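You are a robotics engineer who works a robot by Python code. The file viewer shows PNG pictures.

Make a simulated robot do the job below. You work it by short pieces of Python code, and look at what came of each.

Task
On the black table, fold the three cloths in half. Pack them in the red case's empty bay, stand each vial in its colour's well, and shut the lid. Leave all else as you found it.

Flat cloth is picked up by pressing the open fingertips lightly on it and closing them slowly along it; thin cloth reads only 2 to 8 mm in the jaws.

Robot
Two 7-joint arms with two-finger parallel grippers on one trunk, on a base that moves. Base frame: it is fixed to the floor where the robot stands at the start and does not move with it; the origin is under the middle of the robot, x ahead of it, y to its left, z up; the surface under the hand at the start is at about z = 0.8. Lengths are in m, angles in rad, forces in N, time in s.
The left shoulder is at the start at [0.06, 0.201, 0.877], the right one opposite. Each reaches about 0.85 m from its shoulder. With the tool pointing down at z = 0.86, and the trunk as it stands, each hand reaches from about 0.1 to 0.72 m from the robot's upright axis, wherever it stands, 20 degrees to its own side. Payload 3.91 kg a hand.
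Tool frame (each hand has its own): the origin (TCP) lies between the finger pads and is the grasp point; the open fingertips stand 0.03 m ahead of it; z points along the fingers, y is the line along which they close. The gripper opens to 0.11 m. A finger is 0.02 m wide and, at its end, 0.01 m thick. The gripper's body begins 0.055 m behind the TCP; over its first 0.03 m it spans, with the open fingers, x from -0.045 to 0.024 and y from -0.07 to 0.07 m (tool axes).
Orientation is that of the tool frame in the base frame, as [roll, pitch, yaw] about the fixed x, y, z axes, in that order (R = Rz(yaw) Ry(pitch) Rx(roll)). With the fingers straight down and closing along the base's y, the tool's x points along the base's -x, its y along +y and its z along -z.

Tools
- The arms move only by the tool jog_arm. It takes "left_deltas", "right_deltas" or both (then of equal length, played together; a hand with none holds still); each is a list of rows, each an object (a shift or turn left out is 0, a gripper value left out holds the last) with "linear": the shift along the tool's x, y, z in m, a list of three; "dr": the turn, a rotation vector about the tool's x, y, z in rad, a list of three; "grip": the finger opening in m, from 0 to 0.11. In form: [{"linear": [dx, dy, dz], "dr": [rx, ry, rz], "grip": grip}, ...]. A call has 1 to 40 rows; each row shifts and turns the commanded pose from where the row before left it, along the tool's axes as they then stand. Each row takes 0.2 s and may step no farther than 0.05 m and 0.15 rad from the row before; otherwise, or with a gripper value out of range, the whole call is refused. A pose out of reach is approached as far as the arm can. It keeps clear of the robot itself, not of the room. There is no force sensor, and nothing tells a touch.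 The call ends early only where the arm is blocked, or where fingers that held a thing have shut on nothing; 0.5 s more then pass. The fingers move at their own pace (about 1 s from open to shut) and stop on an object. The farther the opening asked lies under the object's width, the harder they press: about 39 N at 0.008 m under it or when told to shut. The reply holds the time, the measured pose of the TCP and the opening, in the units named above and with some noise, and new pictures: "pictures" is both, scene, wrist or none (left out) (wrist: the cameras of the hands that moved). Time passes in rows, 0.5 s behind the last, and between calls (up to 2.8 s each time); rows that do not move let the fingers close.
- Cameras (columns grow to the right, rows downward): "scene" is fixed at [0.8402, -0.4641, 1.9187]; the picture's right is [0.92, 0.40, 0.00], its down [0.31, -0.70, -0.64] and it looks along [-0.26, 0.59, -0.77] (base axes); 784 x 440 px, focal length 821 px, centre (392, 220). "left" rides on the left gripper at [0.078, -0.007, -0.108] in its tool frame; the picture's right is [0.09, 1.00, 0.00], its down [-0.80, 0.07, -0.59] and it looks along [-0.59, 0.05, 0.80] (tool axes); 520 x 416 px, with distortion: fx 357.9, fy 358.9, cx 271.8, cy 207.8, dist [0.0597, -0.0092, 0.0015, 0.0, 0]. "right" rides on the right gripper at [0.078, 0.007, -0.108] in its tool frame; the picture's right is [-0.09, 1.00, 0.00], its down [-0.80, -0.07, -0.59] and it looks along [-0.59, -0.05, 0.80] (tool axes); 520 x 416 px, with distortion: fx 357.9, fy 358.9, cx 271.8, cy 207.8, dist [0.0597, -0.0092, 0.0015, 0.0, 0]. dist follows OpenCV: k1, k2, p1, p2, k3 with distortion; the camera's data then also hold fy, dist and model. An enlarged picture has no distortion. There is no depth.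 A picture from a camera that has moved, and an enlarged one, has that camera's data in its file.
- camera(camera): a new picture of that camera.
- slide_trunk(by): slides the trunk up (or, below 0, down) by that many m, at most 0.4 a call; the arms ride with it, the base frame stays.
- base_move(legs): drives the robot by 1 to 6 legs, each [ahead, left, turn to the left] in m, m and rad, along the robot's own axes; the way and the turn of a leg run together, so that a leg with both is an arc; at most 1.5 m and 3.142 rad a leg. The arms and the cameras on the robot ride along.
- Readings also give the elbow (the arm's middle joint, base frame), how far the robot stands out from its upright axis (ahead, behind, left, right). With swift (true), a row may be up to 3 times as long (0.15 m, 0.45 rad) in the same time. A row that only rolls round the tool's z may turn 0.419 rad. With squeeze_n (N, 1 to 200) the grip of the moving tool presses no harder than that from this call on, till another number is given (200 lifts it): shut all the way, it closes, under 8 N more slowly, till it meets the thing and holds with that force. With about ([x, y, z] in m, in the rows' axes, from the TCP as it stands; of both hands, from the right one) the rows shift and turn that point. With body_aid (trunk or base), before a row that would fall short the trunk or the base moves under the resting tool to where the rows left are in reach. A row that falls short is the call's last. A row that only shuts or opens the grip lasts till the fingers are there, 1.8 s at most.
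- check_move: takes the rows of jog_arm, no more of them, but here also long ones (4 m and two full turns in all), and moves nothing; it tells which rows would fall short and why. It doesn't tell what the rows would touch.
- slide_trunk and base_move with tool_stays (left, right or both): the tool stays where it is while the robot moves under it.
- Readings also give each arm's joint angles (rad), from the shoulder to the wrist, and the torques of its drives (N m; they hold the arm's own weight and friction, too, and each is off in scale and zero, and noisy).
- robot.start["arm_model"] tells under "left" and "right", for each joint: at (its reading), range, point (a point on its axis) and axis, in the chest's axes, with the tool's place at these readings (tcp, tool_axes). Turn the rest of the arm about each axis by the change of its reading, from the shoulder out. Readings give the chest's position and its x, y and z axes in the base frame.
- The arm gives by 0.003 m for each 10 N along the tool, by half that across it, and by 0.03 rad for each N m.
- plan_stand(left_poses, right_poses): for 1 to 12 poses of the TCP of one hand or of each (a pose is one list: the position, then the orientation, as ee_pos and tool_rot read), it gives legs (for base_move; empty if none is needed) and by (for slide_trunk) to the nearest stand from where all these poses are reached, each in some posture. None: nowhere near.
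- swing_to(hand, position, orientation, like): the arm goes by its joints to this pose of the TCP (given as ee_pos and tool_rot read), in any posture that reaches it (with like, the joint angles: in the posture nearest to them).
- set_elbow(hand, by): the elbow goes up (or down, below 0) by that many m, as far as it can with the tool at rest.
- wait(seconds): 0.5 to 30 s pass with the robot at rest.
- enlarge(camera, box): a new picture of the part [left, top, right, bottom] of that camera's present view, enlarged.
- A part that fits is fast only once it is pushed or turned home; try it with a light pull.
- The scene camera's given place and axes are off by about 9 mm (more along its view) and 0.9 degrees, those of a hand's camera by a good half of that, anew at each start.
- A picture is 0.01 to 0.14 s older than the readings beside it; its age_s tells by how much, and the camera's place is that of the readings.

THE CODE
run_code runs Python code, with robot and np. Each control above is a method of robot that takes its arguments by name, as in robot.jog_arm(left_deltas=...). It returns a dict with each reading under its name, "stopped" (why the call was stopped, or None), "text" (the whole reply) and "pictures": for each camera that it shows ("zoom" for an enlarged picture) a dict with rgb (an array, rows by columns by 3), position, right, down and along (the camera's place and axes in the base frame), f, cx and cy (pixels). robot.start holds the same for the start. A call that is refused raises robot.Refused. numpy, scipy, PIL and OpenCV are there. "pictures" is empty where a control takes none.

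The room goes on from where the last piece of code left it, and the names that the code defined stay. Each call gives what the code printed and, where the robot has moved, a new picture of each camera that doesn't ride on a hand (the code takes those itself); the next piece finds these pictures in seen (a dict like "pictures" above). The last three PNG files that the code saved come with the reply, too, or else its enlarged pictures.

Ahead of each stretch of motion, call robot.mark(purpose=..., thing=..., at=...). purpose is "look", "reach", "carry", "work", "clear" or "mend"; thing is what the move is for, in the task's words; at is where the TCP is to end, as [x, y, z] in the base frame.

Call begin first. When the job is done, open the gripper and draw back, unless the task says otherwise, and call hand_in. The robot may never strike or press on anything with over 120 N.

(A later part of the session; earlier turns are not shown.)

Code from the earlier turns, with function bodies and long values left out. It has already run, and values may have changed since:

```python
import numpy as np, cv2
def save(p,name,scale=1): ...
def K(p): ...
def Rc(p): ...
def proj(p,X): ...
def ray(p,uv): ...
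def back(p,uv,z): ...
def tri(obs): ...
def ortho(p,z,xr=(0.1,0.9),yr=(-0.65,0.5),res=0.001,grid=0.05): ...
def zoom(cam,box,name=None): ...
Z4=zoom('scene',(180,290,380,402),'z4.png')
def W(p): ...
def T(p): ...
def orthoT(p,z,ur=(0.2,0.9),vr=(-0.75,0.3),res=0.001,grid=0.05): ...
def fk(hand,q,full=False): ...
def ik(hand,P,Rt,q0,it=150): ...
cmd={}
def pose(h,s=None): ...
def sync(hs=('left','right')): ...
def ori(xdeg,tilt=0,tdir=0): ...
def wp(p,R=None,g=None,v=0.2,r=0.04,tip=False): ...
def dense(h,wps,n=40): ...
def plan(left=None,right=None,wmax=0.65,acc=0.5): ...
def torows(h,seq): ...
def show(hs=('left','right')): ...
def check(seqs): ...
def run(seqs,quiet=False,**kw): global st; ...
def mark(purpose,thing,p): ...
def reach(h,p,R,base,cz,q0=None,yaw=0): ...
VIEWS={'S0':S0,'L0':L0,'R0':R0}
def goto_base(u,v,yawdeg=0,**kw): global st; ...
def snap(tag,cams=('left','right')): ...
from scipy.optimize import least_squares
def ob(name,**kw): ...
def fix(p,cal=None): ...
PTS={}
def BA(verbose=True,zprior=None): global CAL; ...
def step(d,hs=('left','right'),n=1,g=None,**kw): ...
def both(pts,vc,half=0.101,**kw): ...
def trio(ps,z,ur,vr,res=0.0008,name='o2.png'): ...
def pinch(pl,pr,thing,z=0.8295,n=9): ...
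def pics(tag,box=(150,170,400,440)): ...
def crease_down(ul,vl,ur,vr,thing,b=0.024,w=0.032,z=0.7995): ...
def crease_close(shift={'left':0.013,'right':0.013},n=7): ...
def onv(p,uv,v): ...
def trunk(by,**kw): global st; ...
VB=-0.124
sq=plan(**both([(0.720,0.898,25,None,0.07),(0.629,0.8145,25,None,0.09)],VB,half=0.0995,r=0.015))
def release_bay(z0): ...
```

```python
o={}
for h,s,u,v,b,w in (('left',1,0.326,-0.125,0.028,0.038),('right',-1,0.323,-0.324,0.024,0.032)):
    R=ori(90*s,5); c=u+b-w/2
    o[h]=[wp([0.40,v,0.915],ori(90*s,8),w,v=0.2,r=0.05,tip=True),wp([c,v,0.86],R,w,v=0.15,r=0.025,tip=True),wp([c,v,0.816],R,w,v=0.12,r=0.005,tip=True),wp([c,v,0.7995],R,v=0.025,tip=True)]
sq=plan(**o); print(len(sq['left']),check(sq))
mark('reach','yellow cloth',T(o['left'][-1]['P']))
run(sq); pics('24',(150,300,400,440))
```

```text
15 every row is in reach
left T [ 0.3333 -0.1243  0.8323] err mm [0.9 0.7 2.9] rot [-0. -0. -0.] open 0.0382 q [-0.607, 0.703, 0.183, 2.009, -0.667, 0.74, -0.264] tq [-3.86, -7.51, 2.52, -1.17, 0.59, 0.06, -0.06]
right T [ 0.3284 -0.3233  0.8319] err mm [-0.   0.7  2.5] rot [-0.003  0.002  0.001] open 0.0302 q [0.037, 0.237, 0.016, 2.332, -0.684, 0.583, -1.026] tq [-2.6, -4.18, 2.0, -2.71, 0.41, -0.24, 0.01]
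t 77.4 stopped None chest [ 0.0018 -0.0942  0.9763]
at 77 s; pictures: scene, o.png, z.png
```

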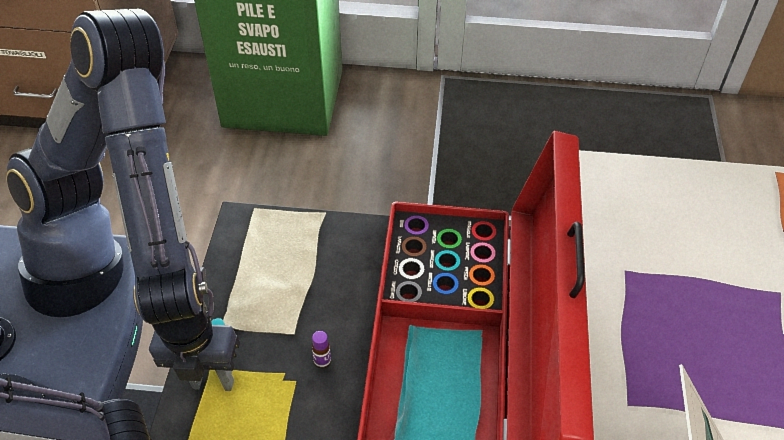

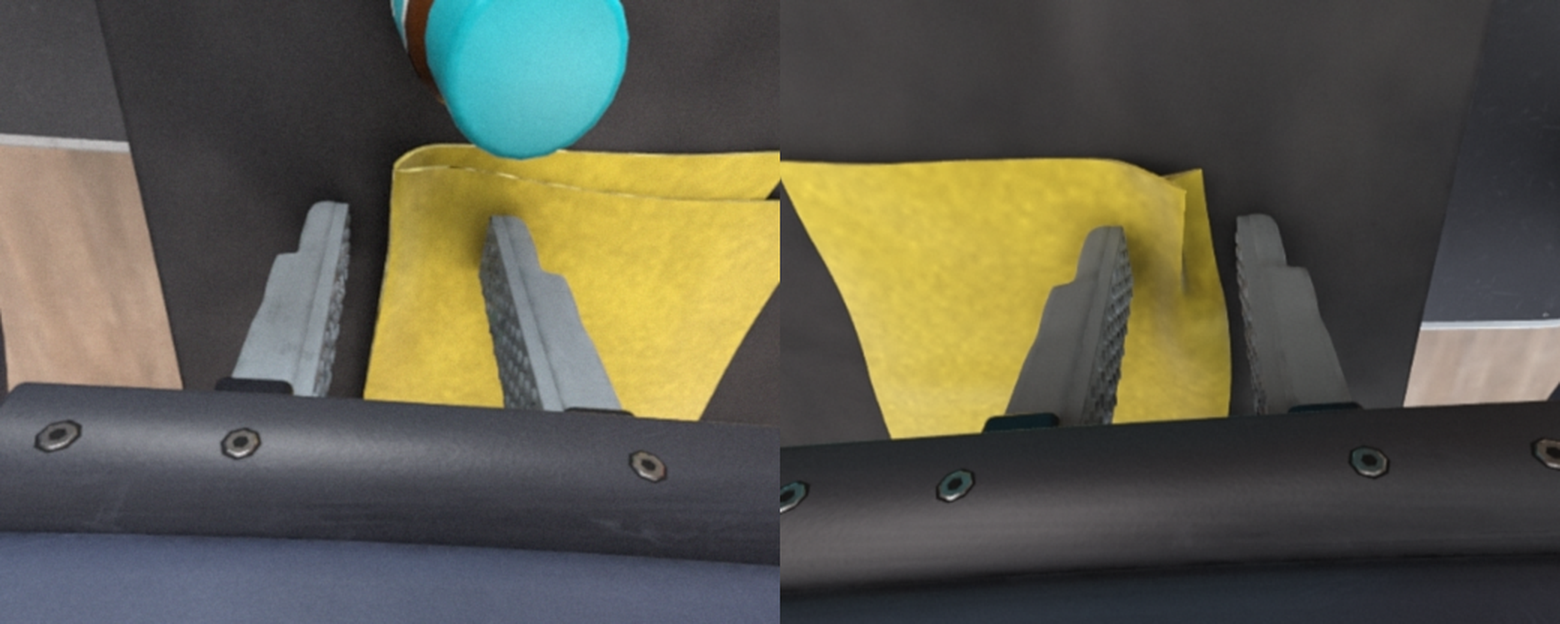

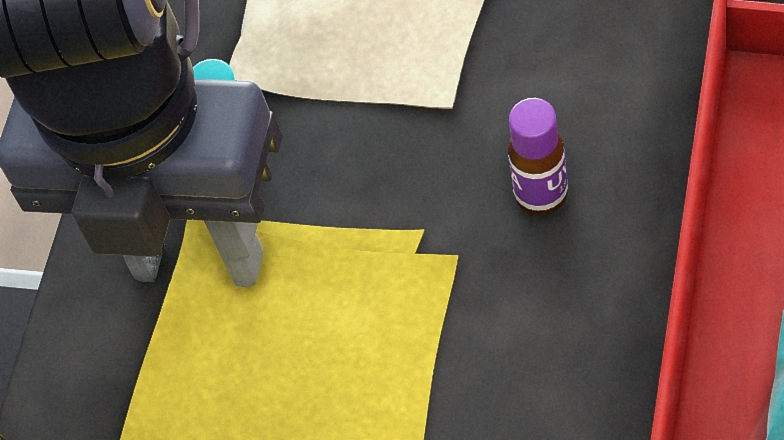

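```python
mark('reach','yellow cloth',T(cmd['left'][0]))
crease_close({'left':-0.003,'right':0.013})
pics('25',(150,300,400,440))
trio((VIEWS['L25'],VIEWS['R25']),0.804,(0.27,0.49),(-0.38,-0.06),res=0.0005)
```

```text
left T [ 0.33   -0.1248  0.8317] err mm [0.7 0.2 2.3] rot [-0.002 -0.007  0.002] open 0.0026 q [-0.62, 0.702, 0.178, 2.021, -0.675, 0.73, -0.244] tq [-3.03, -8.32, 0.87, -1.61, 0.14, 0.28, 0.08]
right T [ 0.3404 -0.3227  0.8314] err mm [-1.   1.3  2. ] rot [ 0.    -0.     0.003] open 0.0025 q [0.044, 0.265, 0.021, 2.292, -0.668, 0.588, -1.045] tq [-2.49, -5.96, 1.49, -4.53, -0.19, -0.45, -0.09]
t 80.2 stopped None chest [ 0.0011 -0.0942  0.9761]
at 80 s; pictures: scene, o.png, z.png, o2.png
```

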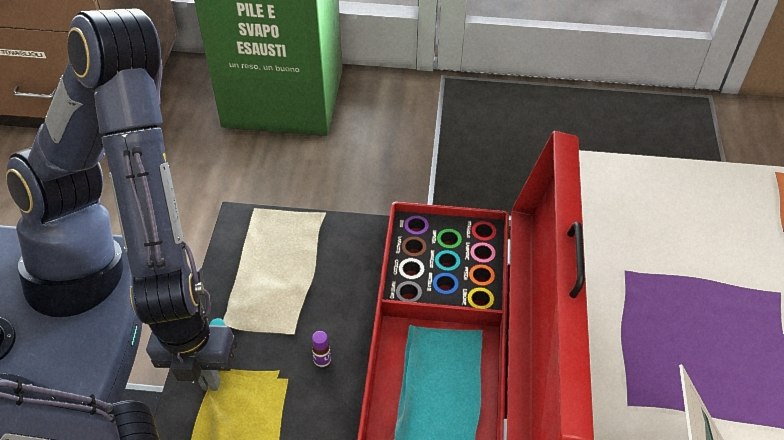

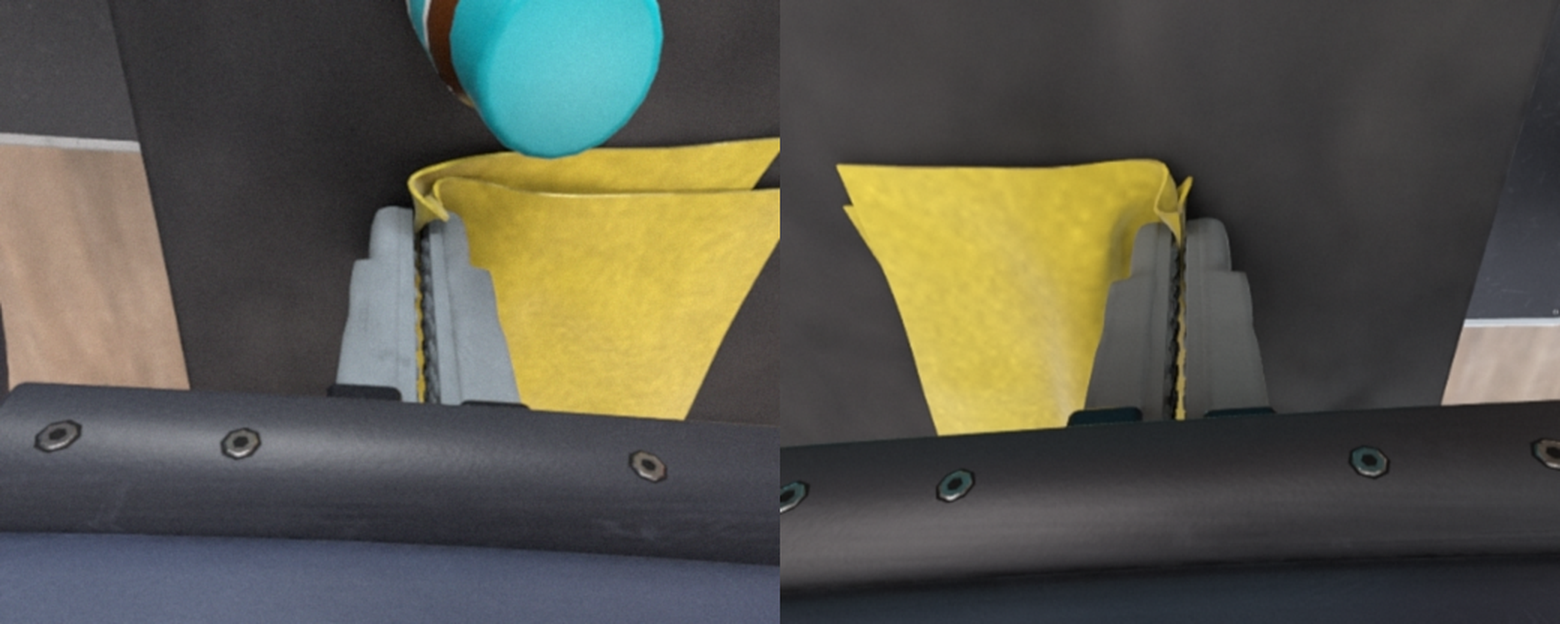

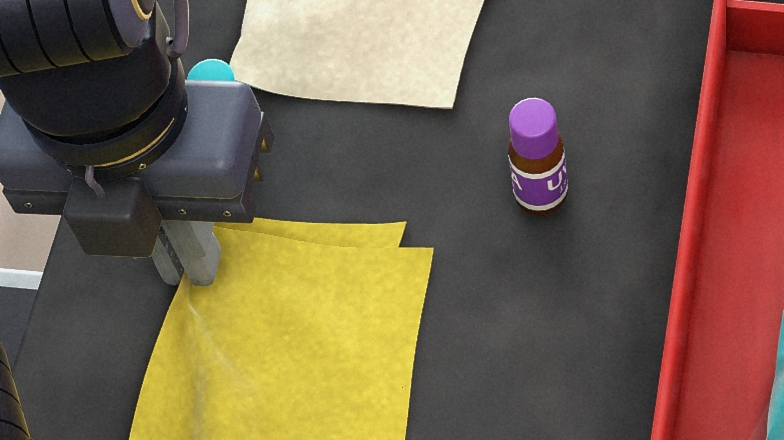

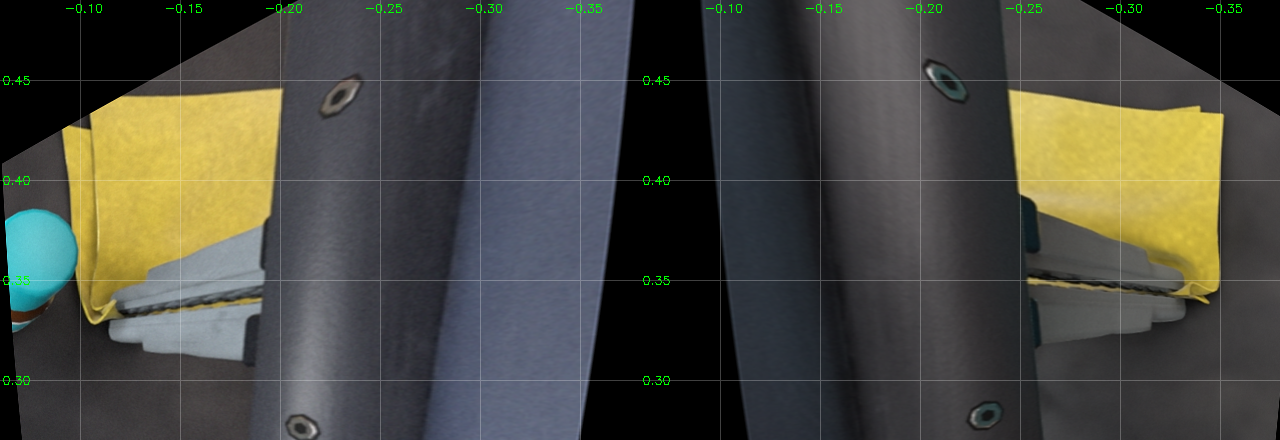

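```python
def to_bay(u0,v0,vb,z0,half=0.0995,side=0.0):
    return both([(u0+0.012,0.86,5,None,0.1,v0+side),(0.41,1.005,10,None,0.16,v0+side),(0.60,1.005,18,None,0.18,vb+0.08*(v0-vb)),(0.70,0.98,24,None,0.14),(0.737,z0+0.108,25,None,0.08),(0.720,z0+0.084,25,None,0.06),(0.629,z0,25,None,0.09)],vb,half=half,r=0.04)
sq=plan(**to_bay(0.338,-0.2245,-0.127,0.819,side=-0.002)); print(len(sq['left']),check(sq))
mark('carry','yellow cloth',[0.616,-0.028,0.846])
run(sq); pics('26',(330,220,600,440))
```

```text
31 every row is in reach
left T [ 0.6155 -0.0259  0.8461] err mm [-0.8  1.6 -0.1] rot [-0.005 -0.    -0.   ] open 0.0024 q [-0.295, 0.869, 0.012, 1.443, -0.799, 0.635, -0.738] tq [-5.0, -16.23, 1.66, -5.6, -0.24, 0.01, -0.06]
right T [ 0.6162 -0.2252  0.8459] err mm [-0.1  1.3 -0.3] rot [-0.002  0.002  0.001] open 0.0024 q [-0.178, 0.792, -0.002, 1.506, -0.766, 0.581, -0.874] tq [-5.48, -14.77, 1.95, -6.84, -0.21, -0.1, -0.07]
t 86.8 stopped None chest [ 0.003  -0.0939  0.976 ]
at 87 s; pictures: scene, o.png, z.png
```

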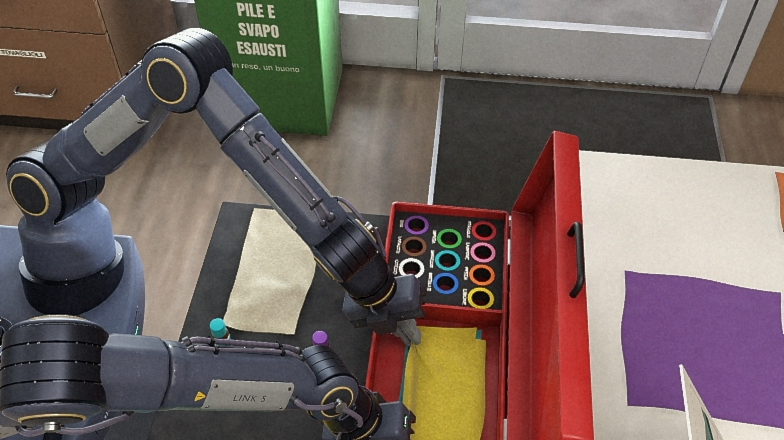

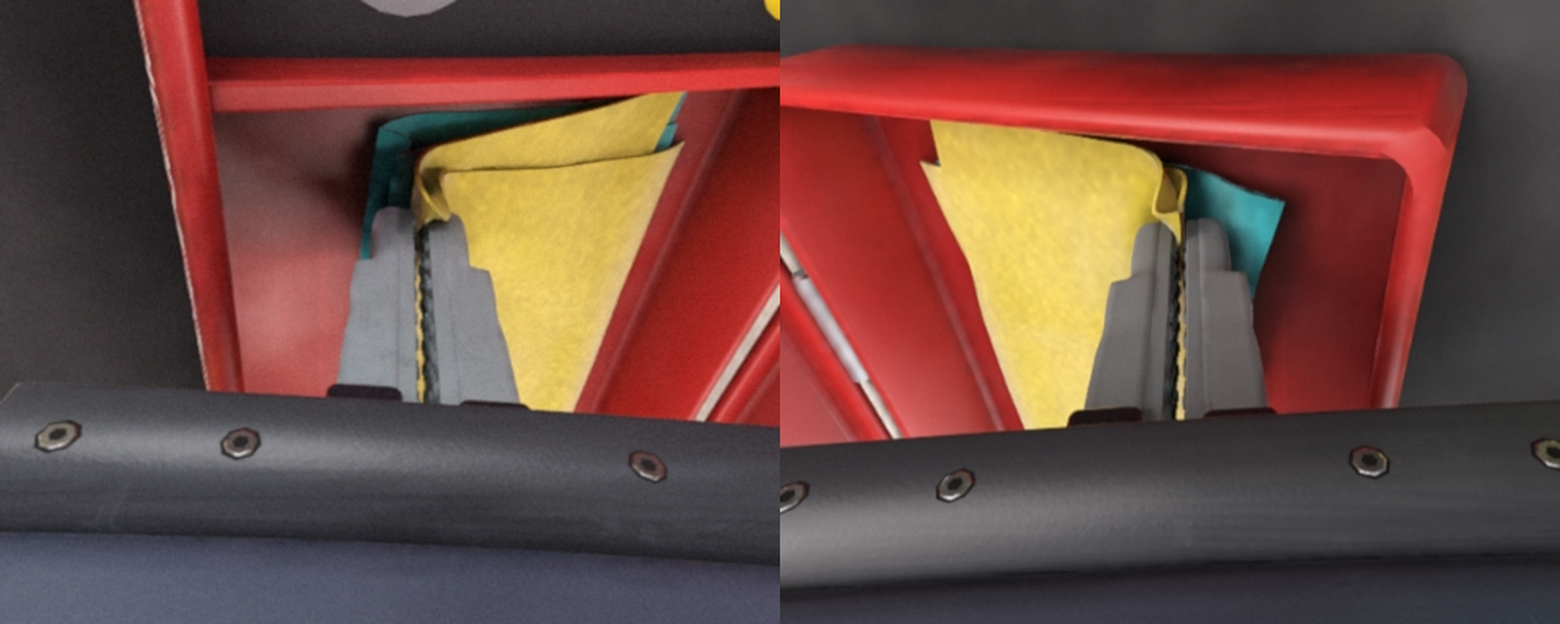

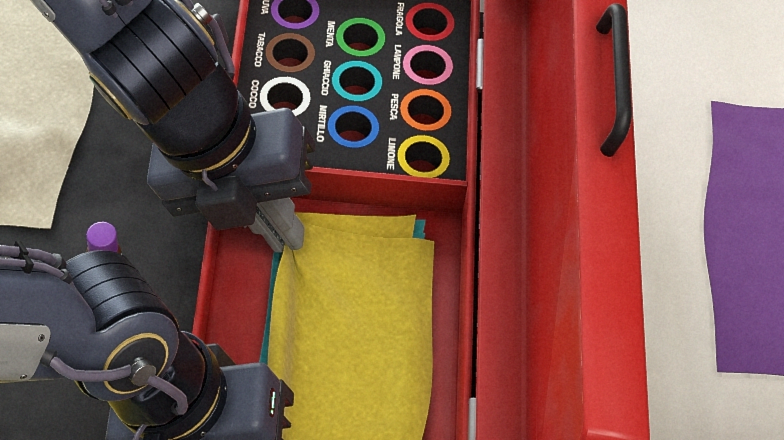

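```python
VB=-0.127
mark('clear','yellow cloth',[0.59,-0.028,0.94])
run(plan(**release_bay(0.819)),quiet=True); pics('27',None); save(np.hstack([VIEWS['L27']['rgb'],VIEWS['R27']['rgb']]),'o0.png',1.5)
o={}
for h,s,u,v,b,w in (('left',1,0.325,0.199,0.024,0.032),('right',-1,0.328,0.0,0.024,0.032)):
    R=ori(90*s,5); c=u+b-w/2
    o[h]=[wp([0.39,v,0.92],ori(90*s,8),w,v=0.2,r=0.04,tip=True),wp([c,v,0.87],R,w,v=0.15,r=0.025,tip=True),wp([c,v,0.816],R,w,v=0.12,r=0.005,tip=True),wp([c,v,0.7995],R,v=0.025,tip=True)]
sq=plan(**o); txt=check(sq); print(len(sq['left']),txt)
if 'every row' in txt:
    mark('reach','cream cloth',T(o['left'][-1]['P']))
    run(sq); pics('28',(150,190,520,440))
```

```text
17 every row is in reach
left T [0.3298 0.2006 0.8321] err mm [-0.6  1.6  2.7] rot [ 0.002 -0.001  0.002] open 0.0324 q [0.209, 0.194, -0.047, 2.274, -0.59, 0.571, -1.36] tq [-2.74, -4.84, 1.16, -1.84, 0.17, -0.07, 0.05]
right T [0.3337 0.0015 0.832 ] err mm [0.3 1.5 2.6] rot [-0.     0.002  0.   ] open 0.033 q [-0.742, 0.824, 0.157, 1.84, -0.588, 0.794, -0.237] tq [-3.75, -9.1, 2.42, -4.0, 0.24, -0.38, -0.04]
t 93.3 stopped None chest [ 0.0015 -0.0931  0.9765]
at 93 s; pictures: scene, o0.png, o.png, z.png
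```

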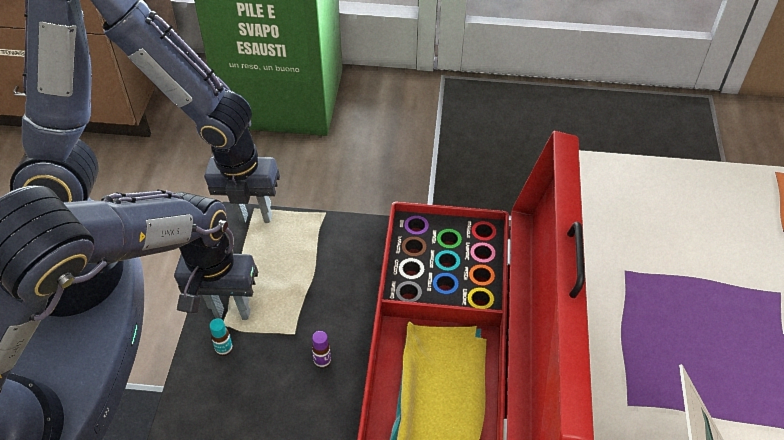

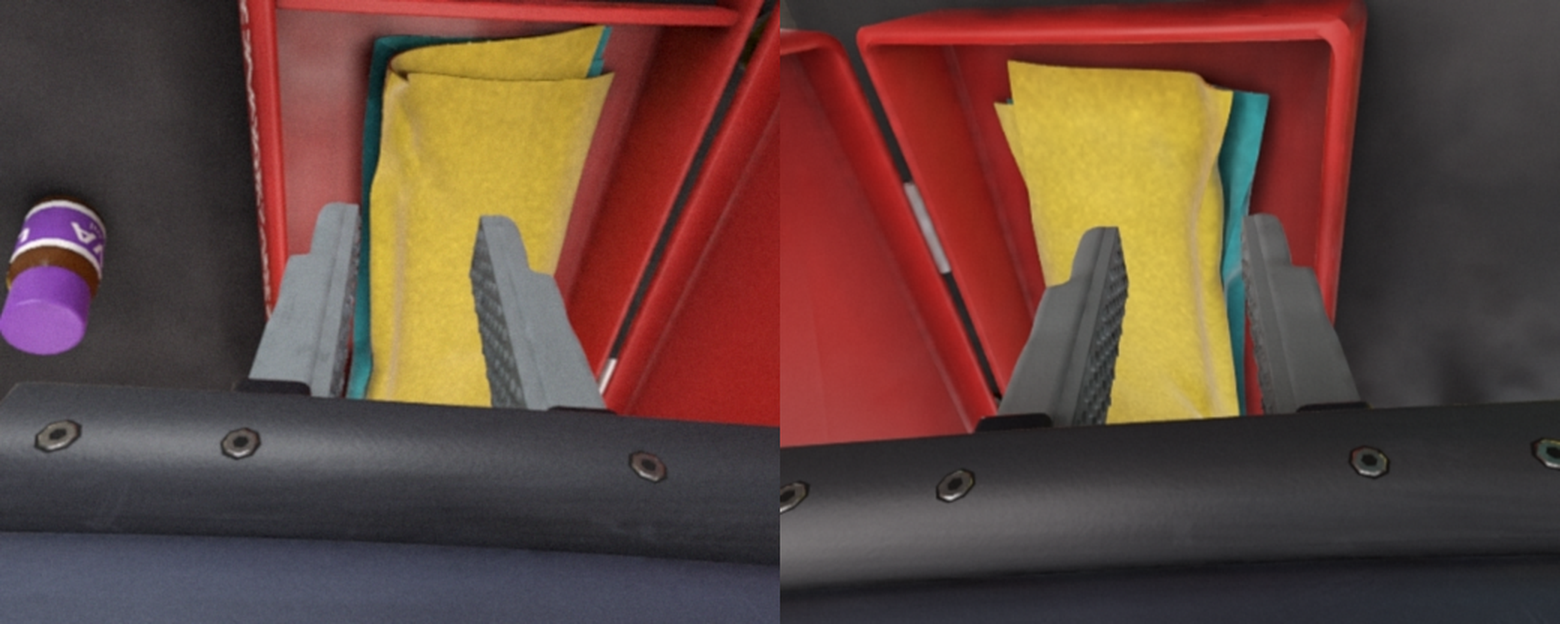

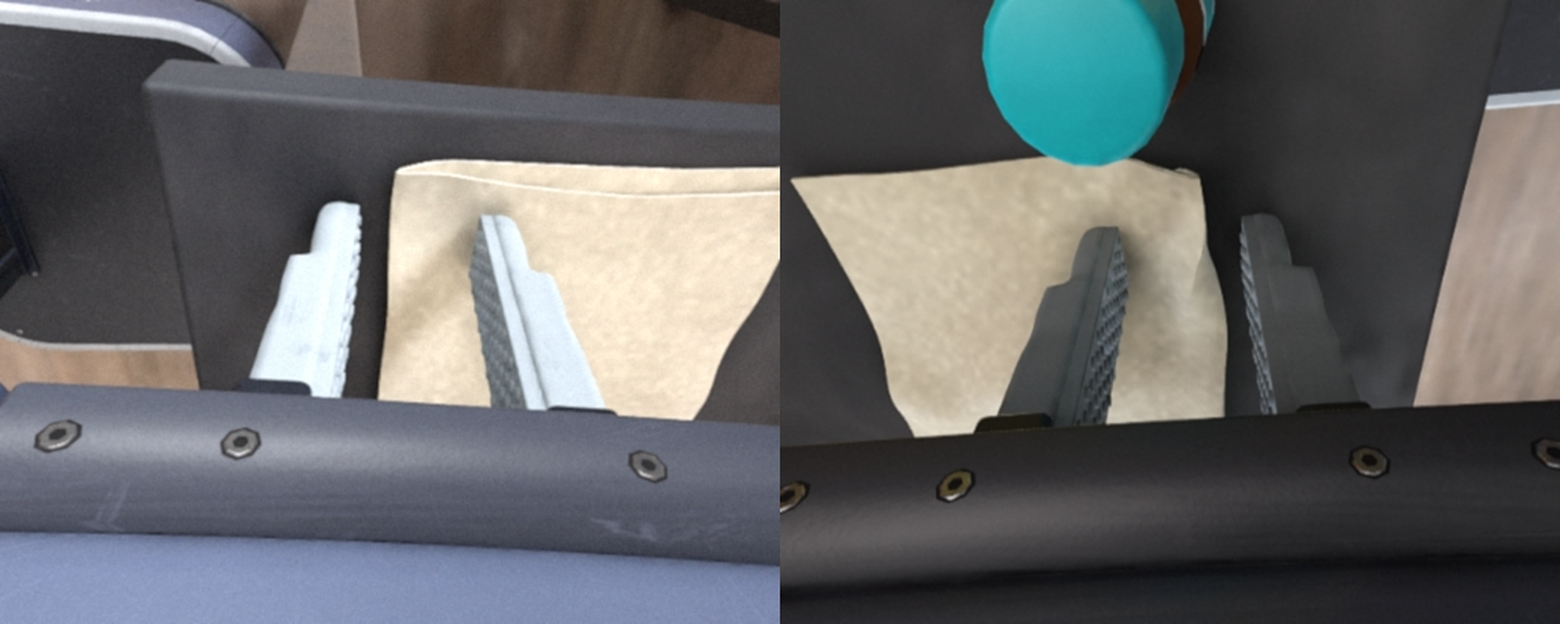

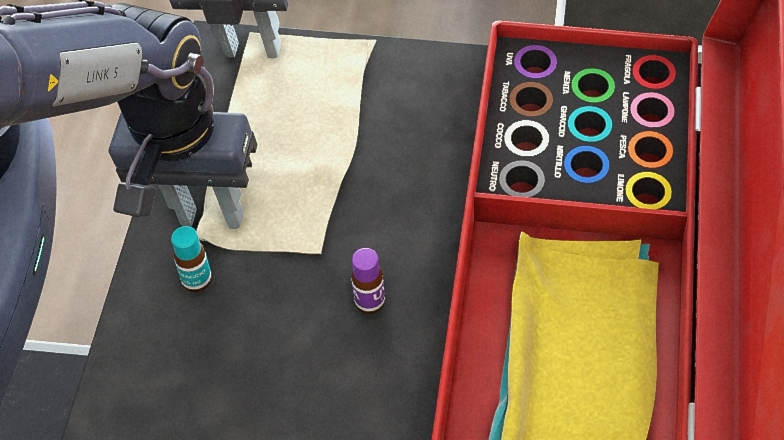

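```python
crease_close({'left':0.014,'right':0.014})
pics('29',(150,190,520,440))
sq=plan(**to_bay(0.346,0.0995,-0.125,0.823,side=0.002)); print(len(sq['left']),check(sq))
```

```text
left T [0.3413 0.1999 0.8316] err mm [-3.1  0.9  2.2] rot [-0.002  0.004  0.005] open 0.0025 q [0.206, 0.225, -0.038, 2.232, -0.574, 0.59, -1.36] tq [-2.71, -7.16, 1.24, -4.67, -0.37, -0.96, -0.06]
right T [0.3455 0.0031 0.8327] err mm [-1.8  3.1  3.3] rot [ 0.003 -0.    -0.004] open 0.0027 q [-0.721, 0.836, 0.157, 1.805, -0.586, 0.808, -0.265] tq [-2.27, -10.09, -0.03, -4.68, -0.78, -0.06, -0.05]
t 95.9 stopped None chest [ 0.0005 -0.0931  0.9761]
33 every row is in reach
at 96 s; pictures: scene, o.png, z.png
```

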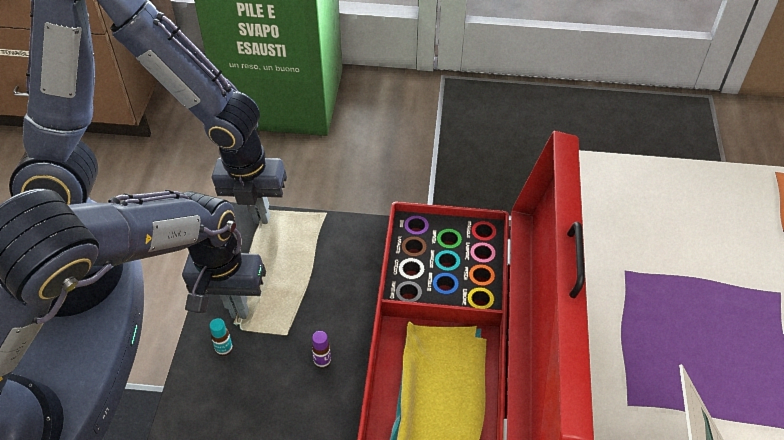

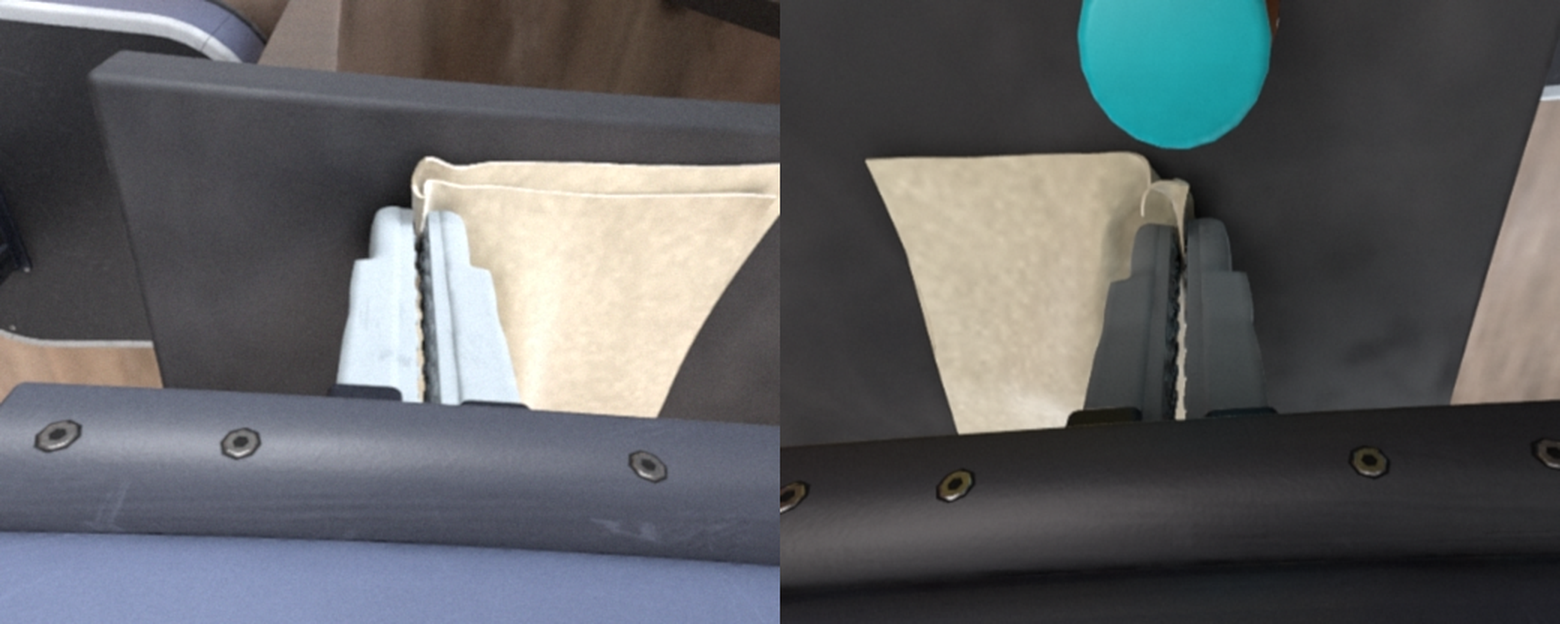

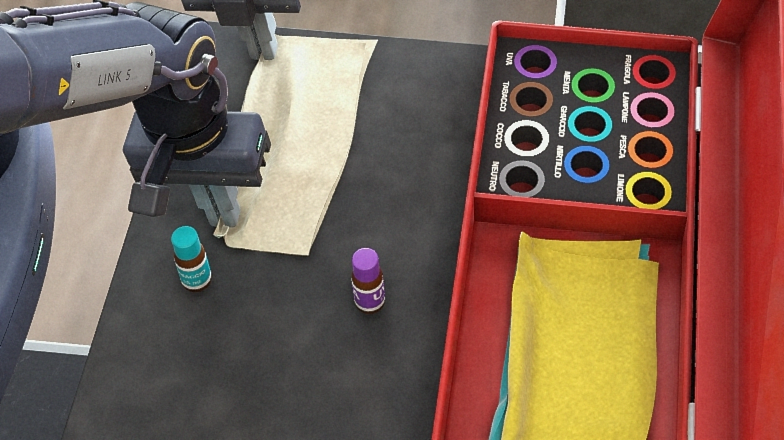

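```python
mark('carry','cream cloth',[0.616,-0.026,0.85])
run(sq); pics('30',(330,220,600,440))
```

```text
left T [ 0.6161 -0.0247  0.8498] err mm [-0.2  0.8 -0.4] rot [ 0.     0.002 -0.   ] open 0.0025 q [-0.271, 0.866, 0.052, 1.436, -0.833, 0.663, -0.726] tq [-5.13, -17.2, 2.07, -5.44, -0.25, 0.05, -0.09]
right T [ 0.6161 -0.2233  0.8513] err mm [-0.3  1.2  1.1] rot [-0.004 -0.     0.   ] open 0.0026 q [-0.187, 0.784, -0.002, 1.504, -0.766, 0.593, -0.869] tq [-5.29, -14.58, 2.18, -6.46, -0.22, -0.08, -0.11]
t 102.9 stopped None chest [ 0.0031 -0.0938  0.9763]
at 103 s; pictures: scene, o.png, z.png
```

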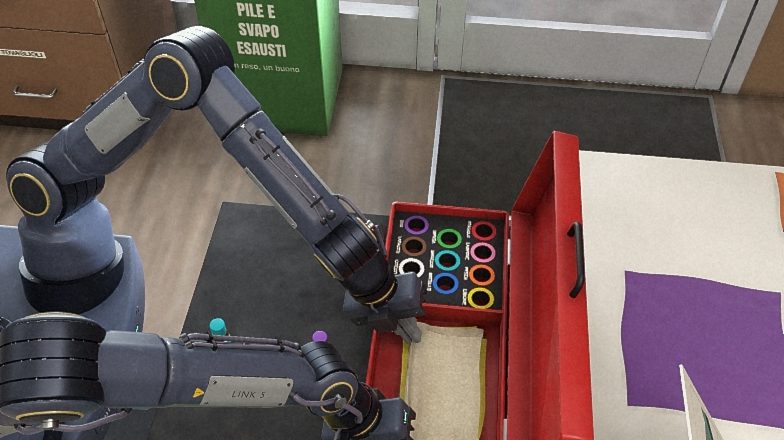

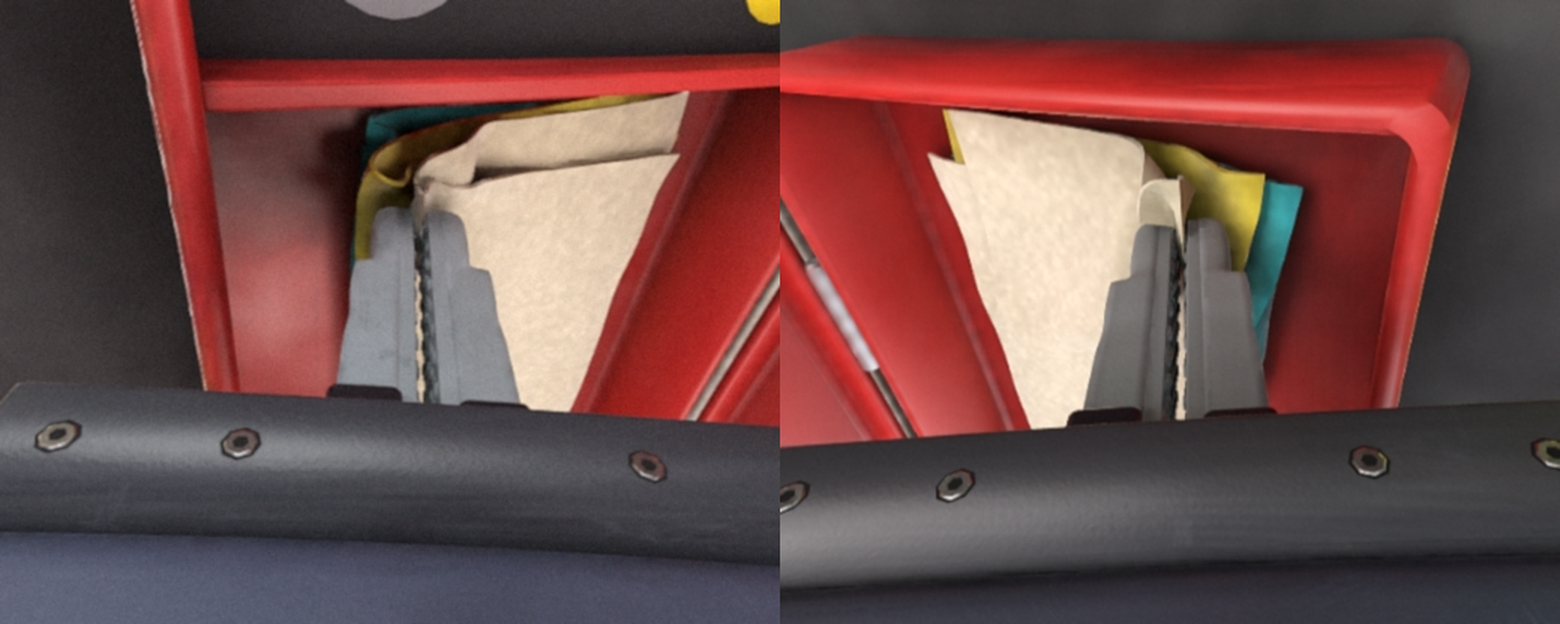

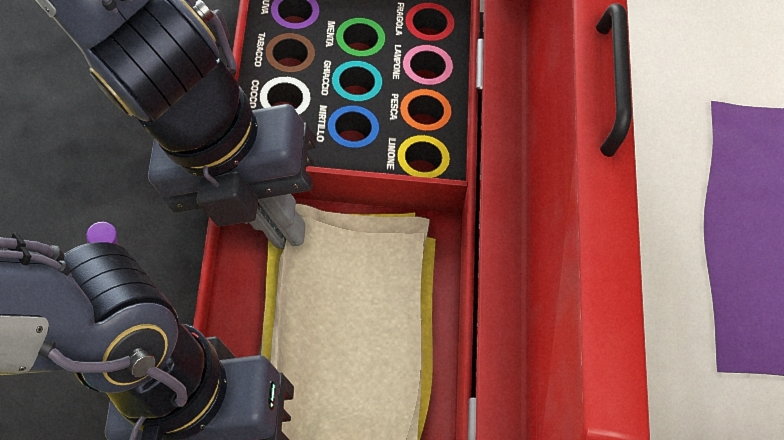

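```python
VB=-0.125
mark('clear','cream cloth',[0.59,-0.026,0.94])
run(plan(**release_bay(0.826))); pics('31',(330,220,600,440))
```

```text
left T [ 0.5896 -0.024   0.9379] err mm [-0.2  1.5 -0.3] rot [ 0.  0. -0.] open 0.0324 q [-0.276, 0.714, 0.155, 1.388, -0.689, 0.944, -0.867] tq [-6.13, -15.21, 2.65, -5.68, -0.21, -0.36, 0.04]
right T [ 0.5896 -0.2238  0.9389] err mm [-0.2  0.7  0.7] rot [-0.002  0.     0.   ] open 0.0318 q [-0.188, 0.628, 0.103, 1.45, -0.628, 0.892, -1.007] tq [-6.24, -13.67, 2.89, -6.51, -0.17, -0.44, -0.04]
t 105.9 stopped None chest [ 0.003  -0.0939  0.9763]
at 106 s; pictures: scene, o.png, z.png
```

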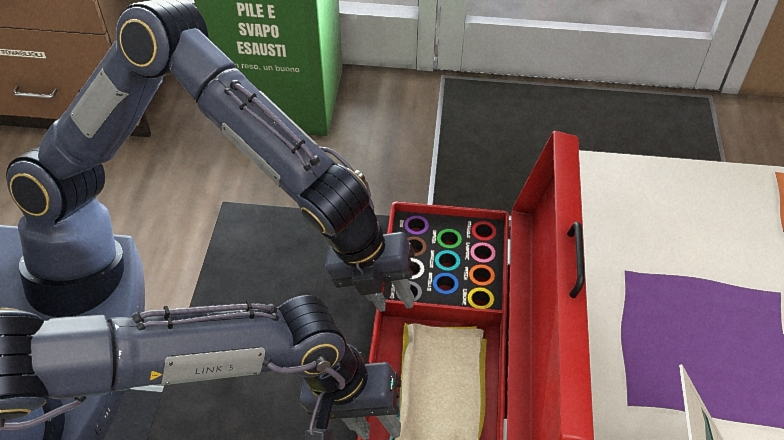

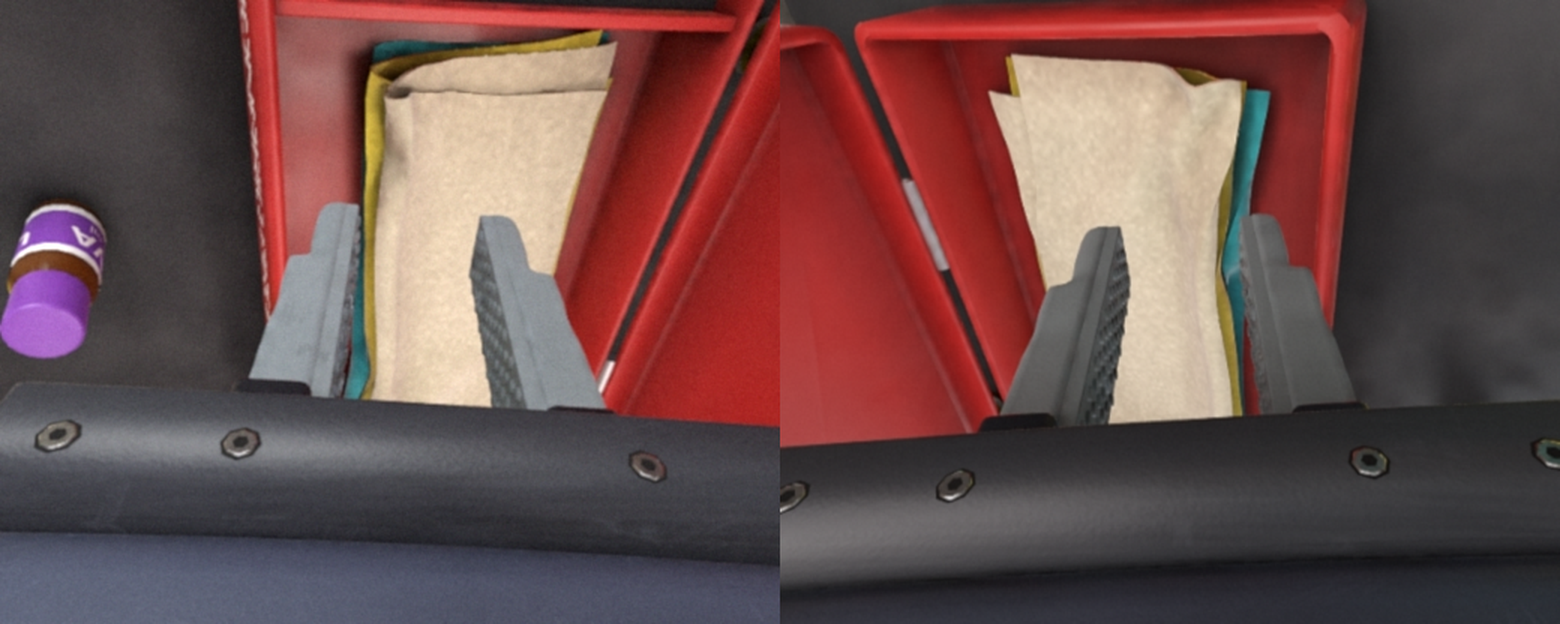

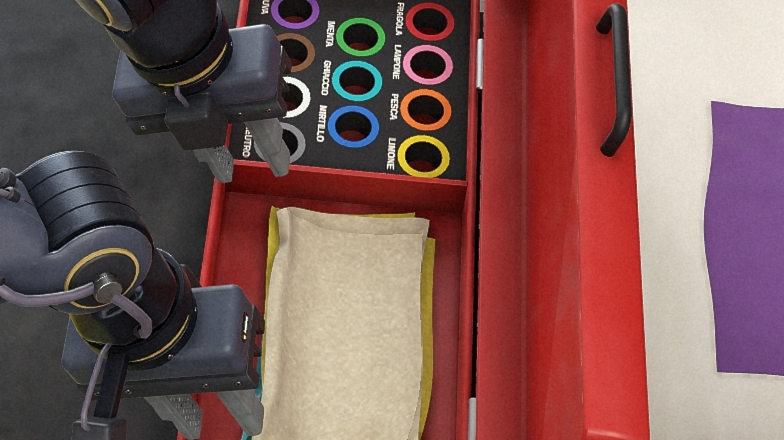

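```python
Za=zoom('scene',(440,215,510,315),'z1.png')
Zb=zoom('left',(0,120,100,250),'z2.png')
save(VIEWS['R19']['rgb'][160:310,0:210],'z3.png',6)
for p in (Za,Zb): print(p['f'],p['rgb'].shape)
```

```text
3612.6 (440, 784, 3)
1169.2 (417, 520, 3)
at 106 s; pictures: z1.png, z2.png, z3.png
```

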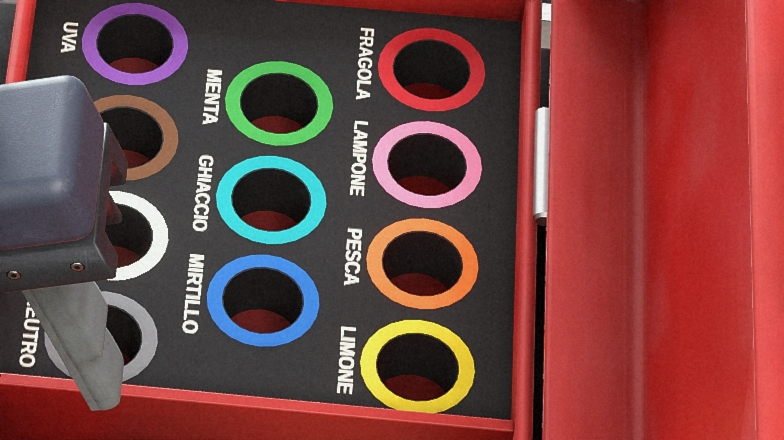

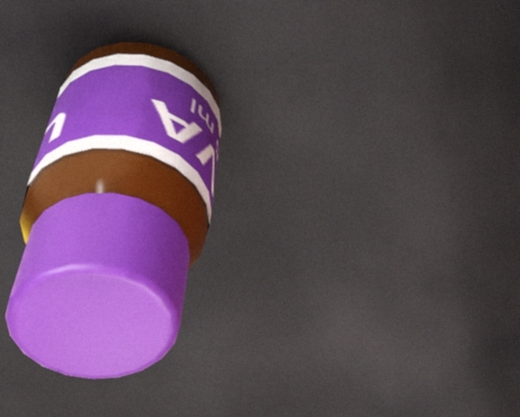

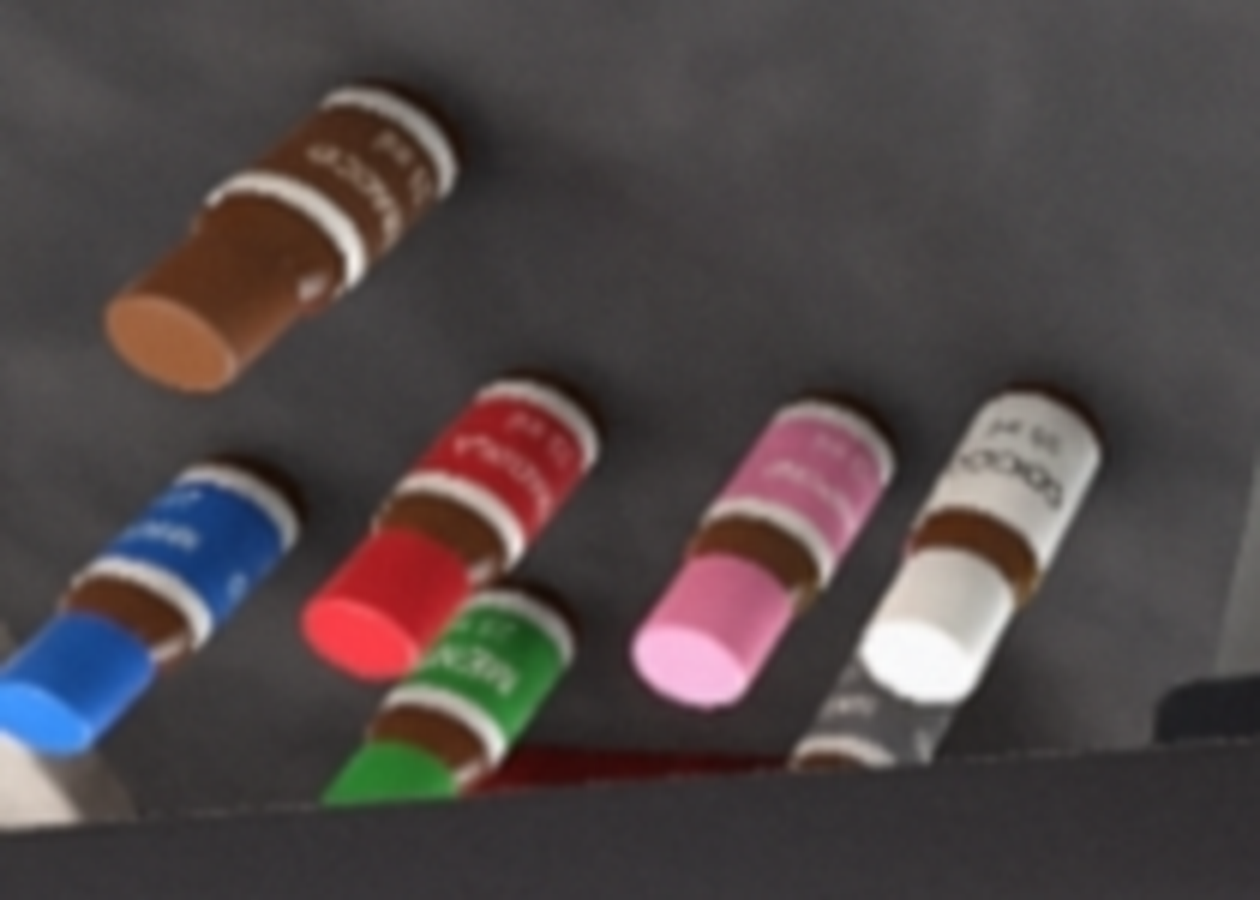

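```python
from scipy.ndimage import map_coordinates, gaussian_filter1d
def samp(p,uv):
    im=p['rgb'].astype(np.float32); sh=uv.shape[:-1]; c=[uv[...,1].ravel()-0.5,uv[...,0].ravel()-0.5]
    return np.stack([map_coordinates(im[...,k],c,order=1,mode='nearest') for k in range(3)],-1).reshape(sh+(3,))
def inside(p,uv,m=3): 
    H,Wd=p['rgb'].shape[:2]; return (uv[:,0]>m)&(uv[:,0]<Wd-m)&(uv[:,1]>m)&(uv[:,1]<H-m)
def edgefit(p,model,x0,rng=(4,2.5,2),sc=1.0,mask=None,thr=6):
    """model(x)->(pts3d world, pts3d slightly outward, pts along). fits x to the strongest colour edges"""
    x=np.array(x0,float)
    for R_ in rng:
        P,Q=model(x); uv=proj(p,P); tg=proj(p,Q)-uv; n=np.c_[tg[:,1],-tg[:,0]]; n/=np.linalg.norm(n,axis=1,keepdims=True)+1e-12
        t=np.arange(-R_*sc-1.5,R_*sc+1.51,0.25); pr=samp(p,uv[:,None]+n[:,None]*t[None,:,None])
        g=np.linalg.norm(gaussian_filter1d(pr,2.5,axis=1,order=1),axis=2)*4; g[:,:5]=0; g[:,-5:]=0
        k=g.argmax(1); i=np.arange(len(k)); k=np.clip(k,1,len(t)-2); a,b,c=g[i,k-1],g[i,k],g[i,k+1]
        ok=inside(p,uv)&(b>thr)&(a>0)&(c>0); off=t[k]+0.25*np.clip(0.5*(a-c)/(a-2*b+c-1e-9),-1,1)
        if mask is not None: ok&=mask(uv)
        if ok.sum()<8: return x,None
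        E=uv+n*off[:,None]
        f=lambda y:(((proj(p,model(y)[0])-E)*n).sum(1))[ok]
        s=least_squares(f,x,loss='cauchy',f_scale=0.4*sc,x_scale=0.001,diff_step=None); x=s.x
    return x,dict(n=int(ok.sum()),inl=int((np.abs(s.fun)<0.7*sc).sum()),N=len(ok),med=float(np.median(np.abs(s.fun))),E=E[ok],uv=proj(p,model(x)[0]))
def circ(c,r,a0=0,a1=360,n=48):
    a=np.radians(np.linspace(a0,a1,n,endpoint=(a1-a0)<360)); f=lambda a:W(np.c_[c[0]+r*np.cos(a),c[1]+r*np.sin(a),np.full(len(a),c[2])])
    return f(a),f(a+0.01)
def cat(*m): return np.vstack([a[0] for a in m]),np.vstack([a[1] for a in m])
RI,RO=0.015,0.0205
def ringfit(p,c,free=False,**kw):
    if free: return edgefit(p,lambda x:cat(circ([x[0],x[1],c[2]],x[2]),circ([x[0],x[1],c[2]],x[3])),[c[0],c[1],RI,RO],**kw)
    return edgefit(p,lambda x:cat(circ([x[0],x[1],c[2]],RI),circ([x[0],x[1],c[2]],RO)),c[:2],**kw)
def cyl(p,c,r,z0,z1,parts='tsb'):
    d=T(p['position'])[:2]-np.array(c[:2]); D=np.linalg.norm(d); az=np.degrees(np.arctan2(d[1],d[0])); hf=np.degrees(np.arccos(min(r/D,0.99))); m=[]
    if 't' in parts: m.append(circ([c[0],c[1],z1],r,az+hf+8,az+360-hf-8,24))
    if 'b' in parts: m.append(circ([c[0],c[1],z0],r,az-hf+15,az+hf-15,20))
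    if 's' in parts:
        for s in (1,-1):
            a=np.radians(az+s*hf); zz=np.linspace(z0+0.25*(z1-z0),z1-0.1*(z1-z0),10); P=np.c_[np.full(10,c[0]+r*np.cos(a)),np.full(10,c[1]+r*np.sin(a)),zz]
            m.append((W(P),W(P+[0,0,1e-4])))
    return cat(*m)
def draw(p,infos,name,scale=2,box=None):
    im=cv2.resize(p['rgb'],None,fx=scale,fy=scale,interpolation=cv2.INTER_CUBIC)
    for f in infos:
        if f is None: continue
        for q in (f['uv'] if isinstance(f,dict) else f):
            if abs(q).max()<5000: cv2.circle(im,(int(q[0]*scale*16-8),int(q[1]*scale*16-8)),16,(0,255,0),-1,cv2.LINE_AA,4)
    if box: im=im[box[1]*scale:box[3]*scale,box[0]*scale:box[2]*scale]
    if name: save(im,name)
    return im
for nm in ('yellow','orange','pink','red','blue','teal','green'):
    x,f=ringfit(fix(Za),PTS['w_'+nm],free=True,sc=2); print(nm,x,f['inl'],f['med'])
# vial shape from the close enlargement
p=dict(Zb); p['hand']='left'; p=fix(p); c=PTS['t_purple']
x,f1=edgefit(p,lambda x:cyl(p,x,x[2],x[3],0.869),[c[0],c[1],0.0112,0.848],sc=3); print('cap',x,f1['inl'],f1['N'],f1['med'])
y,f2=edgefit(p,lambda y:cyl(p,y,y[2],0.803,0.836,'sb'),[x[0],x[1],0.0138],sc=3); print('body',y,f2['inl'],f2['N'],f2['med'])
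draw(p,[f1,f2],'o.png')
p=fix(Z4); fs=[]
for nm in ('purple','teal'):
    c=PTS['t_'+nm]; x,f1=edgefit(p,lambda x:cyl(p,x,x[2],x[3],0.869),[c[0],c[1],0.0112,0.848],sc=1.5); print('cap',x,f1['inl'],f1['N'],f1['med'])
    y,f2=edgefit(p,lambda y:cyl(p,y,y[2],0.803,0.836,'s'),[x[0],x[1],0.0138],sc=1.5); print('body',y,f2['inl'],f2['N'],f2['med']); fs+=[f1,f2]
draw(p,fs,'o2.png',3,(100,100,620,320))
```

```text
yellow [0.7262 0.0516 0.0148 0.0205] 93 0.18068137964251563
orange [0.7267 0.0978 0.0148 0.0205] 96 0.1768681889267687
pink [0.7272 0.1439 0.0148 0.0205] 96 0.14802326653310566
red [0.7277 0.1899 0.0147 0.0205] 96 0.12157219525053524
blue [0.6695 0.0754 0.0148 0.0205] 96 0.17480378307141242
teal [0.67   0.1216 0.0148 0.0205] 96 0.1279945363639164
green [0.6705 0.1676 0.0148 0.0205] 96 0.1508815132577922
cap [ 0.4911 -0.0694  0.0111  0.8498] 64 64 0.2156061465250605
code46:32: RuntimeWarning: invalid value encountered in arccos
  d=T(p['position'])[:2]-np.array(c[:2]); D=np.linalg.norm(d); az=np.degrees(np.arctan2(d[1],d[0])); hf=np.degrees(np.arccos(min(r/D,0.99))); m=[]
body [ 0.4906 -0.0702  0.0134] 32 40 0.526224884204777
cap [ 0.491  -0.0678  0.0109  0.8509] 64 64 0.17509428532514787
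Traceback (most recent call last):
  File "code46", line 59, in <module>
    y,f2=edgefit(p,lambda y:cyl(p,y,y[2],0.803,0.836,'s'),[x[0],x[1],0.0138],sc=1.5); print('body',y,f2['inl'],f2['N'],f2['med']); fs+=[f1,f2]
                                                                                                     ~~^^^^^^^
TypeError: 'NoneType' object is not subscriptable
at 106 s; pictures: o.png
```

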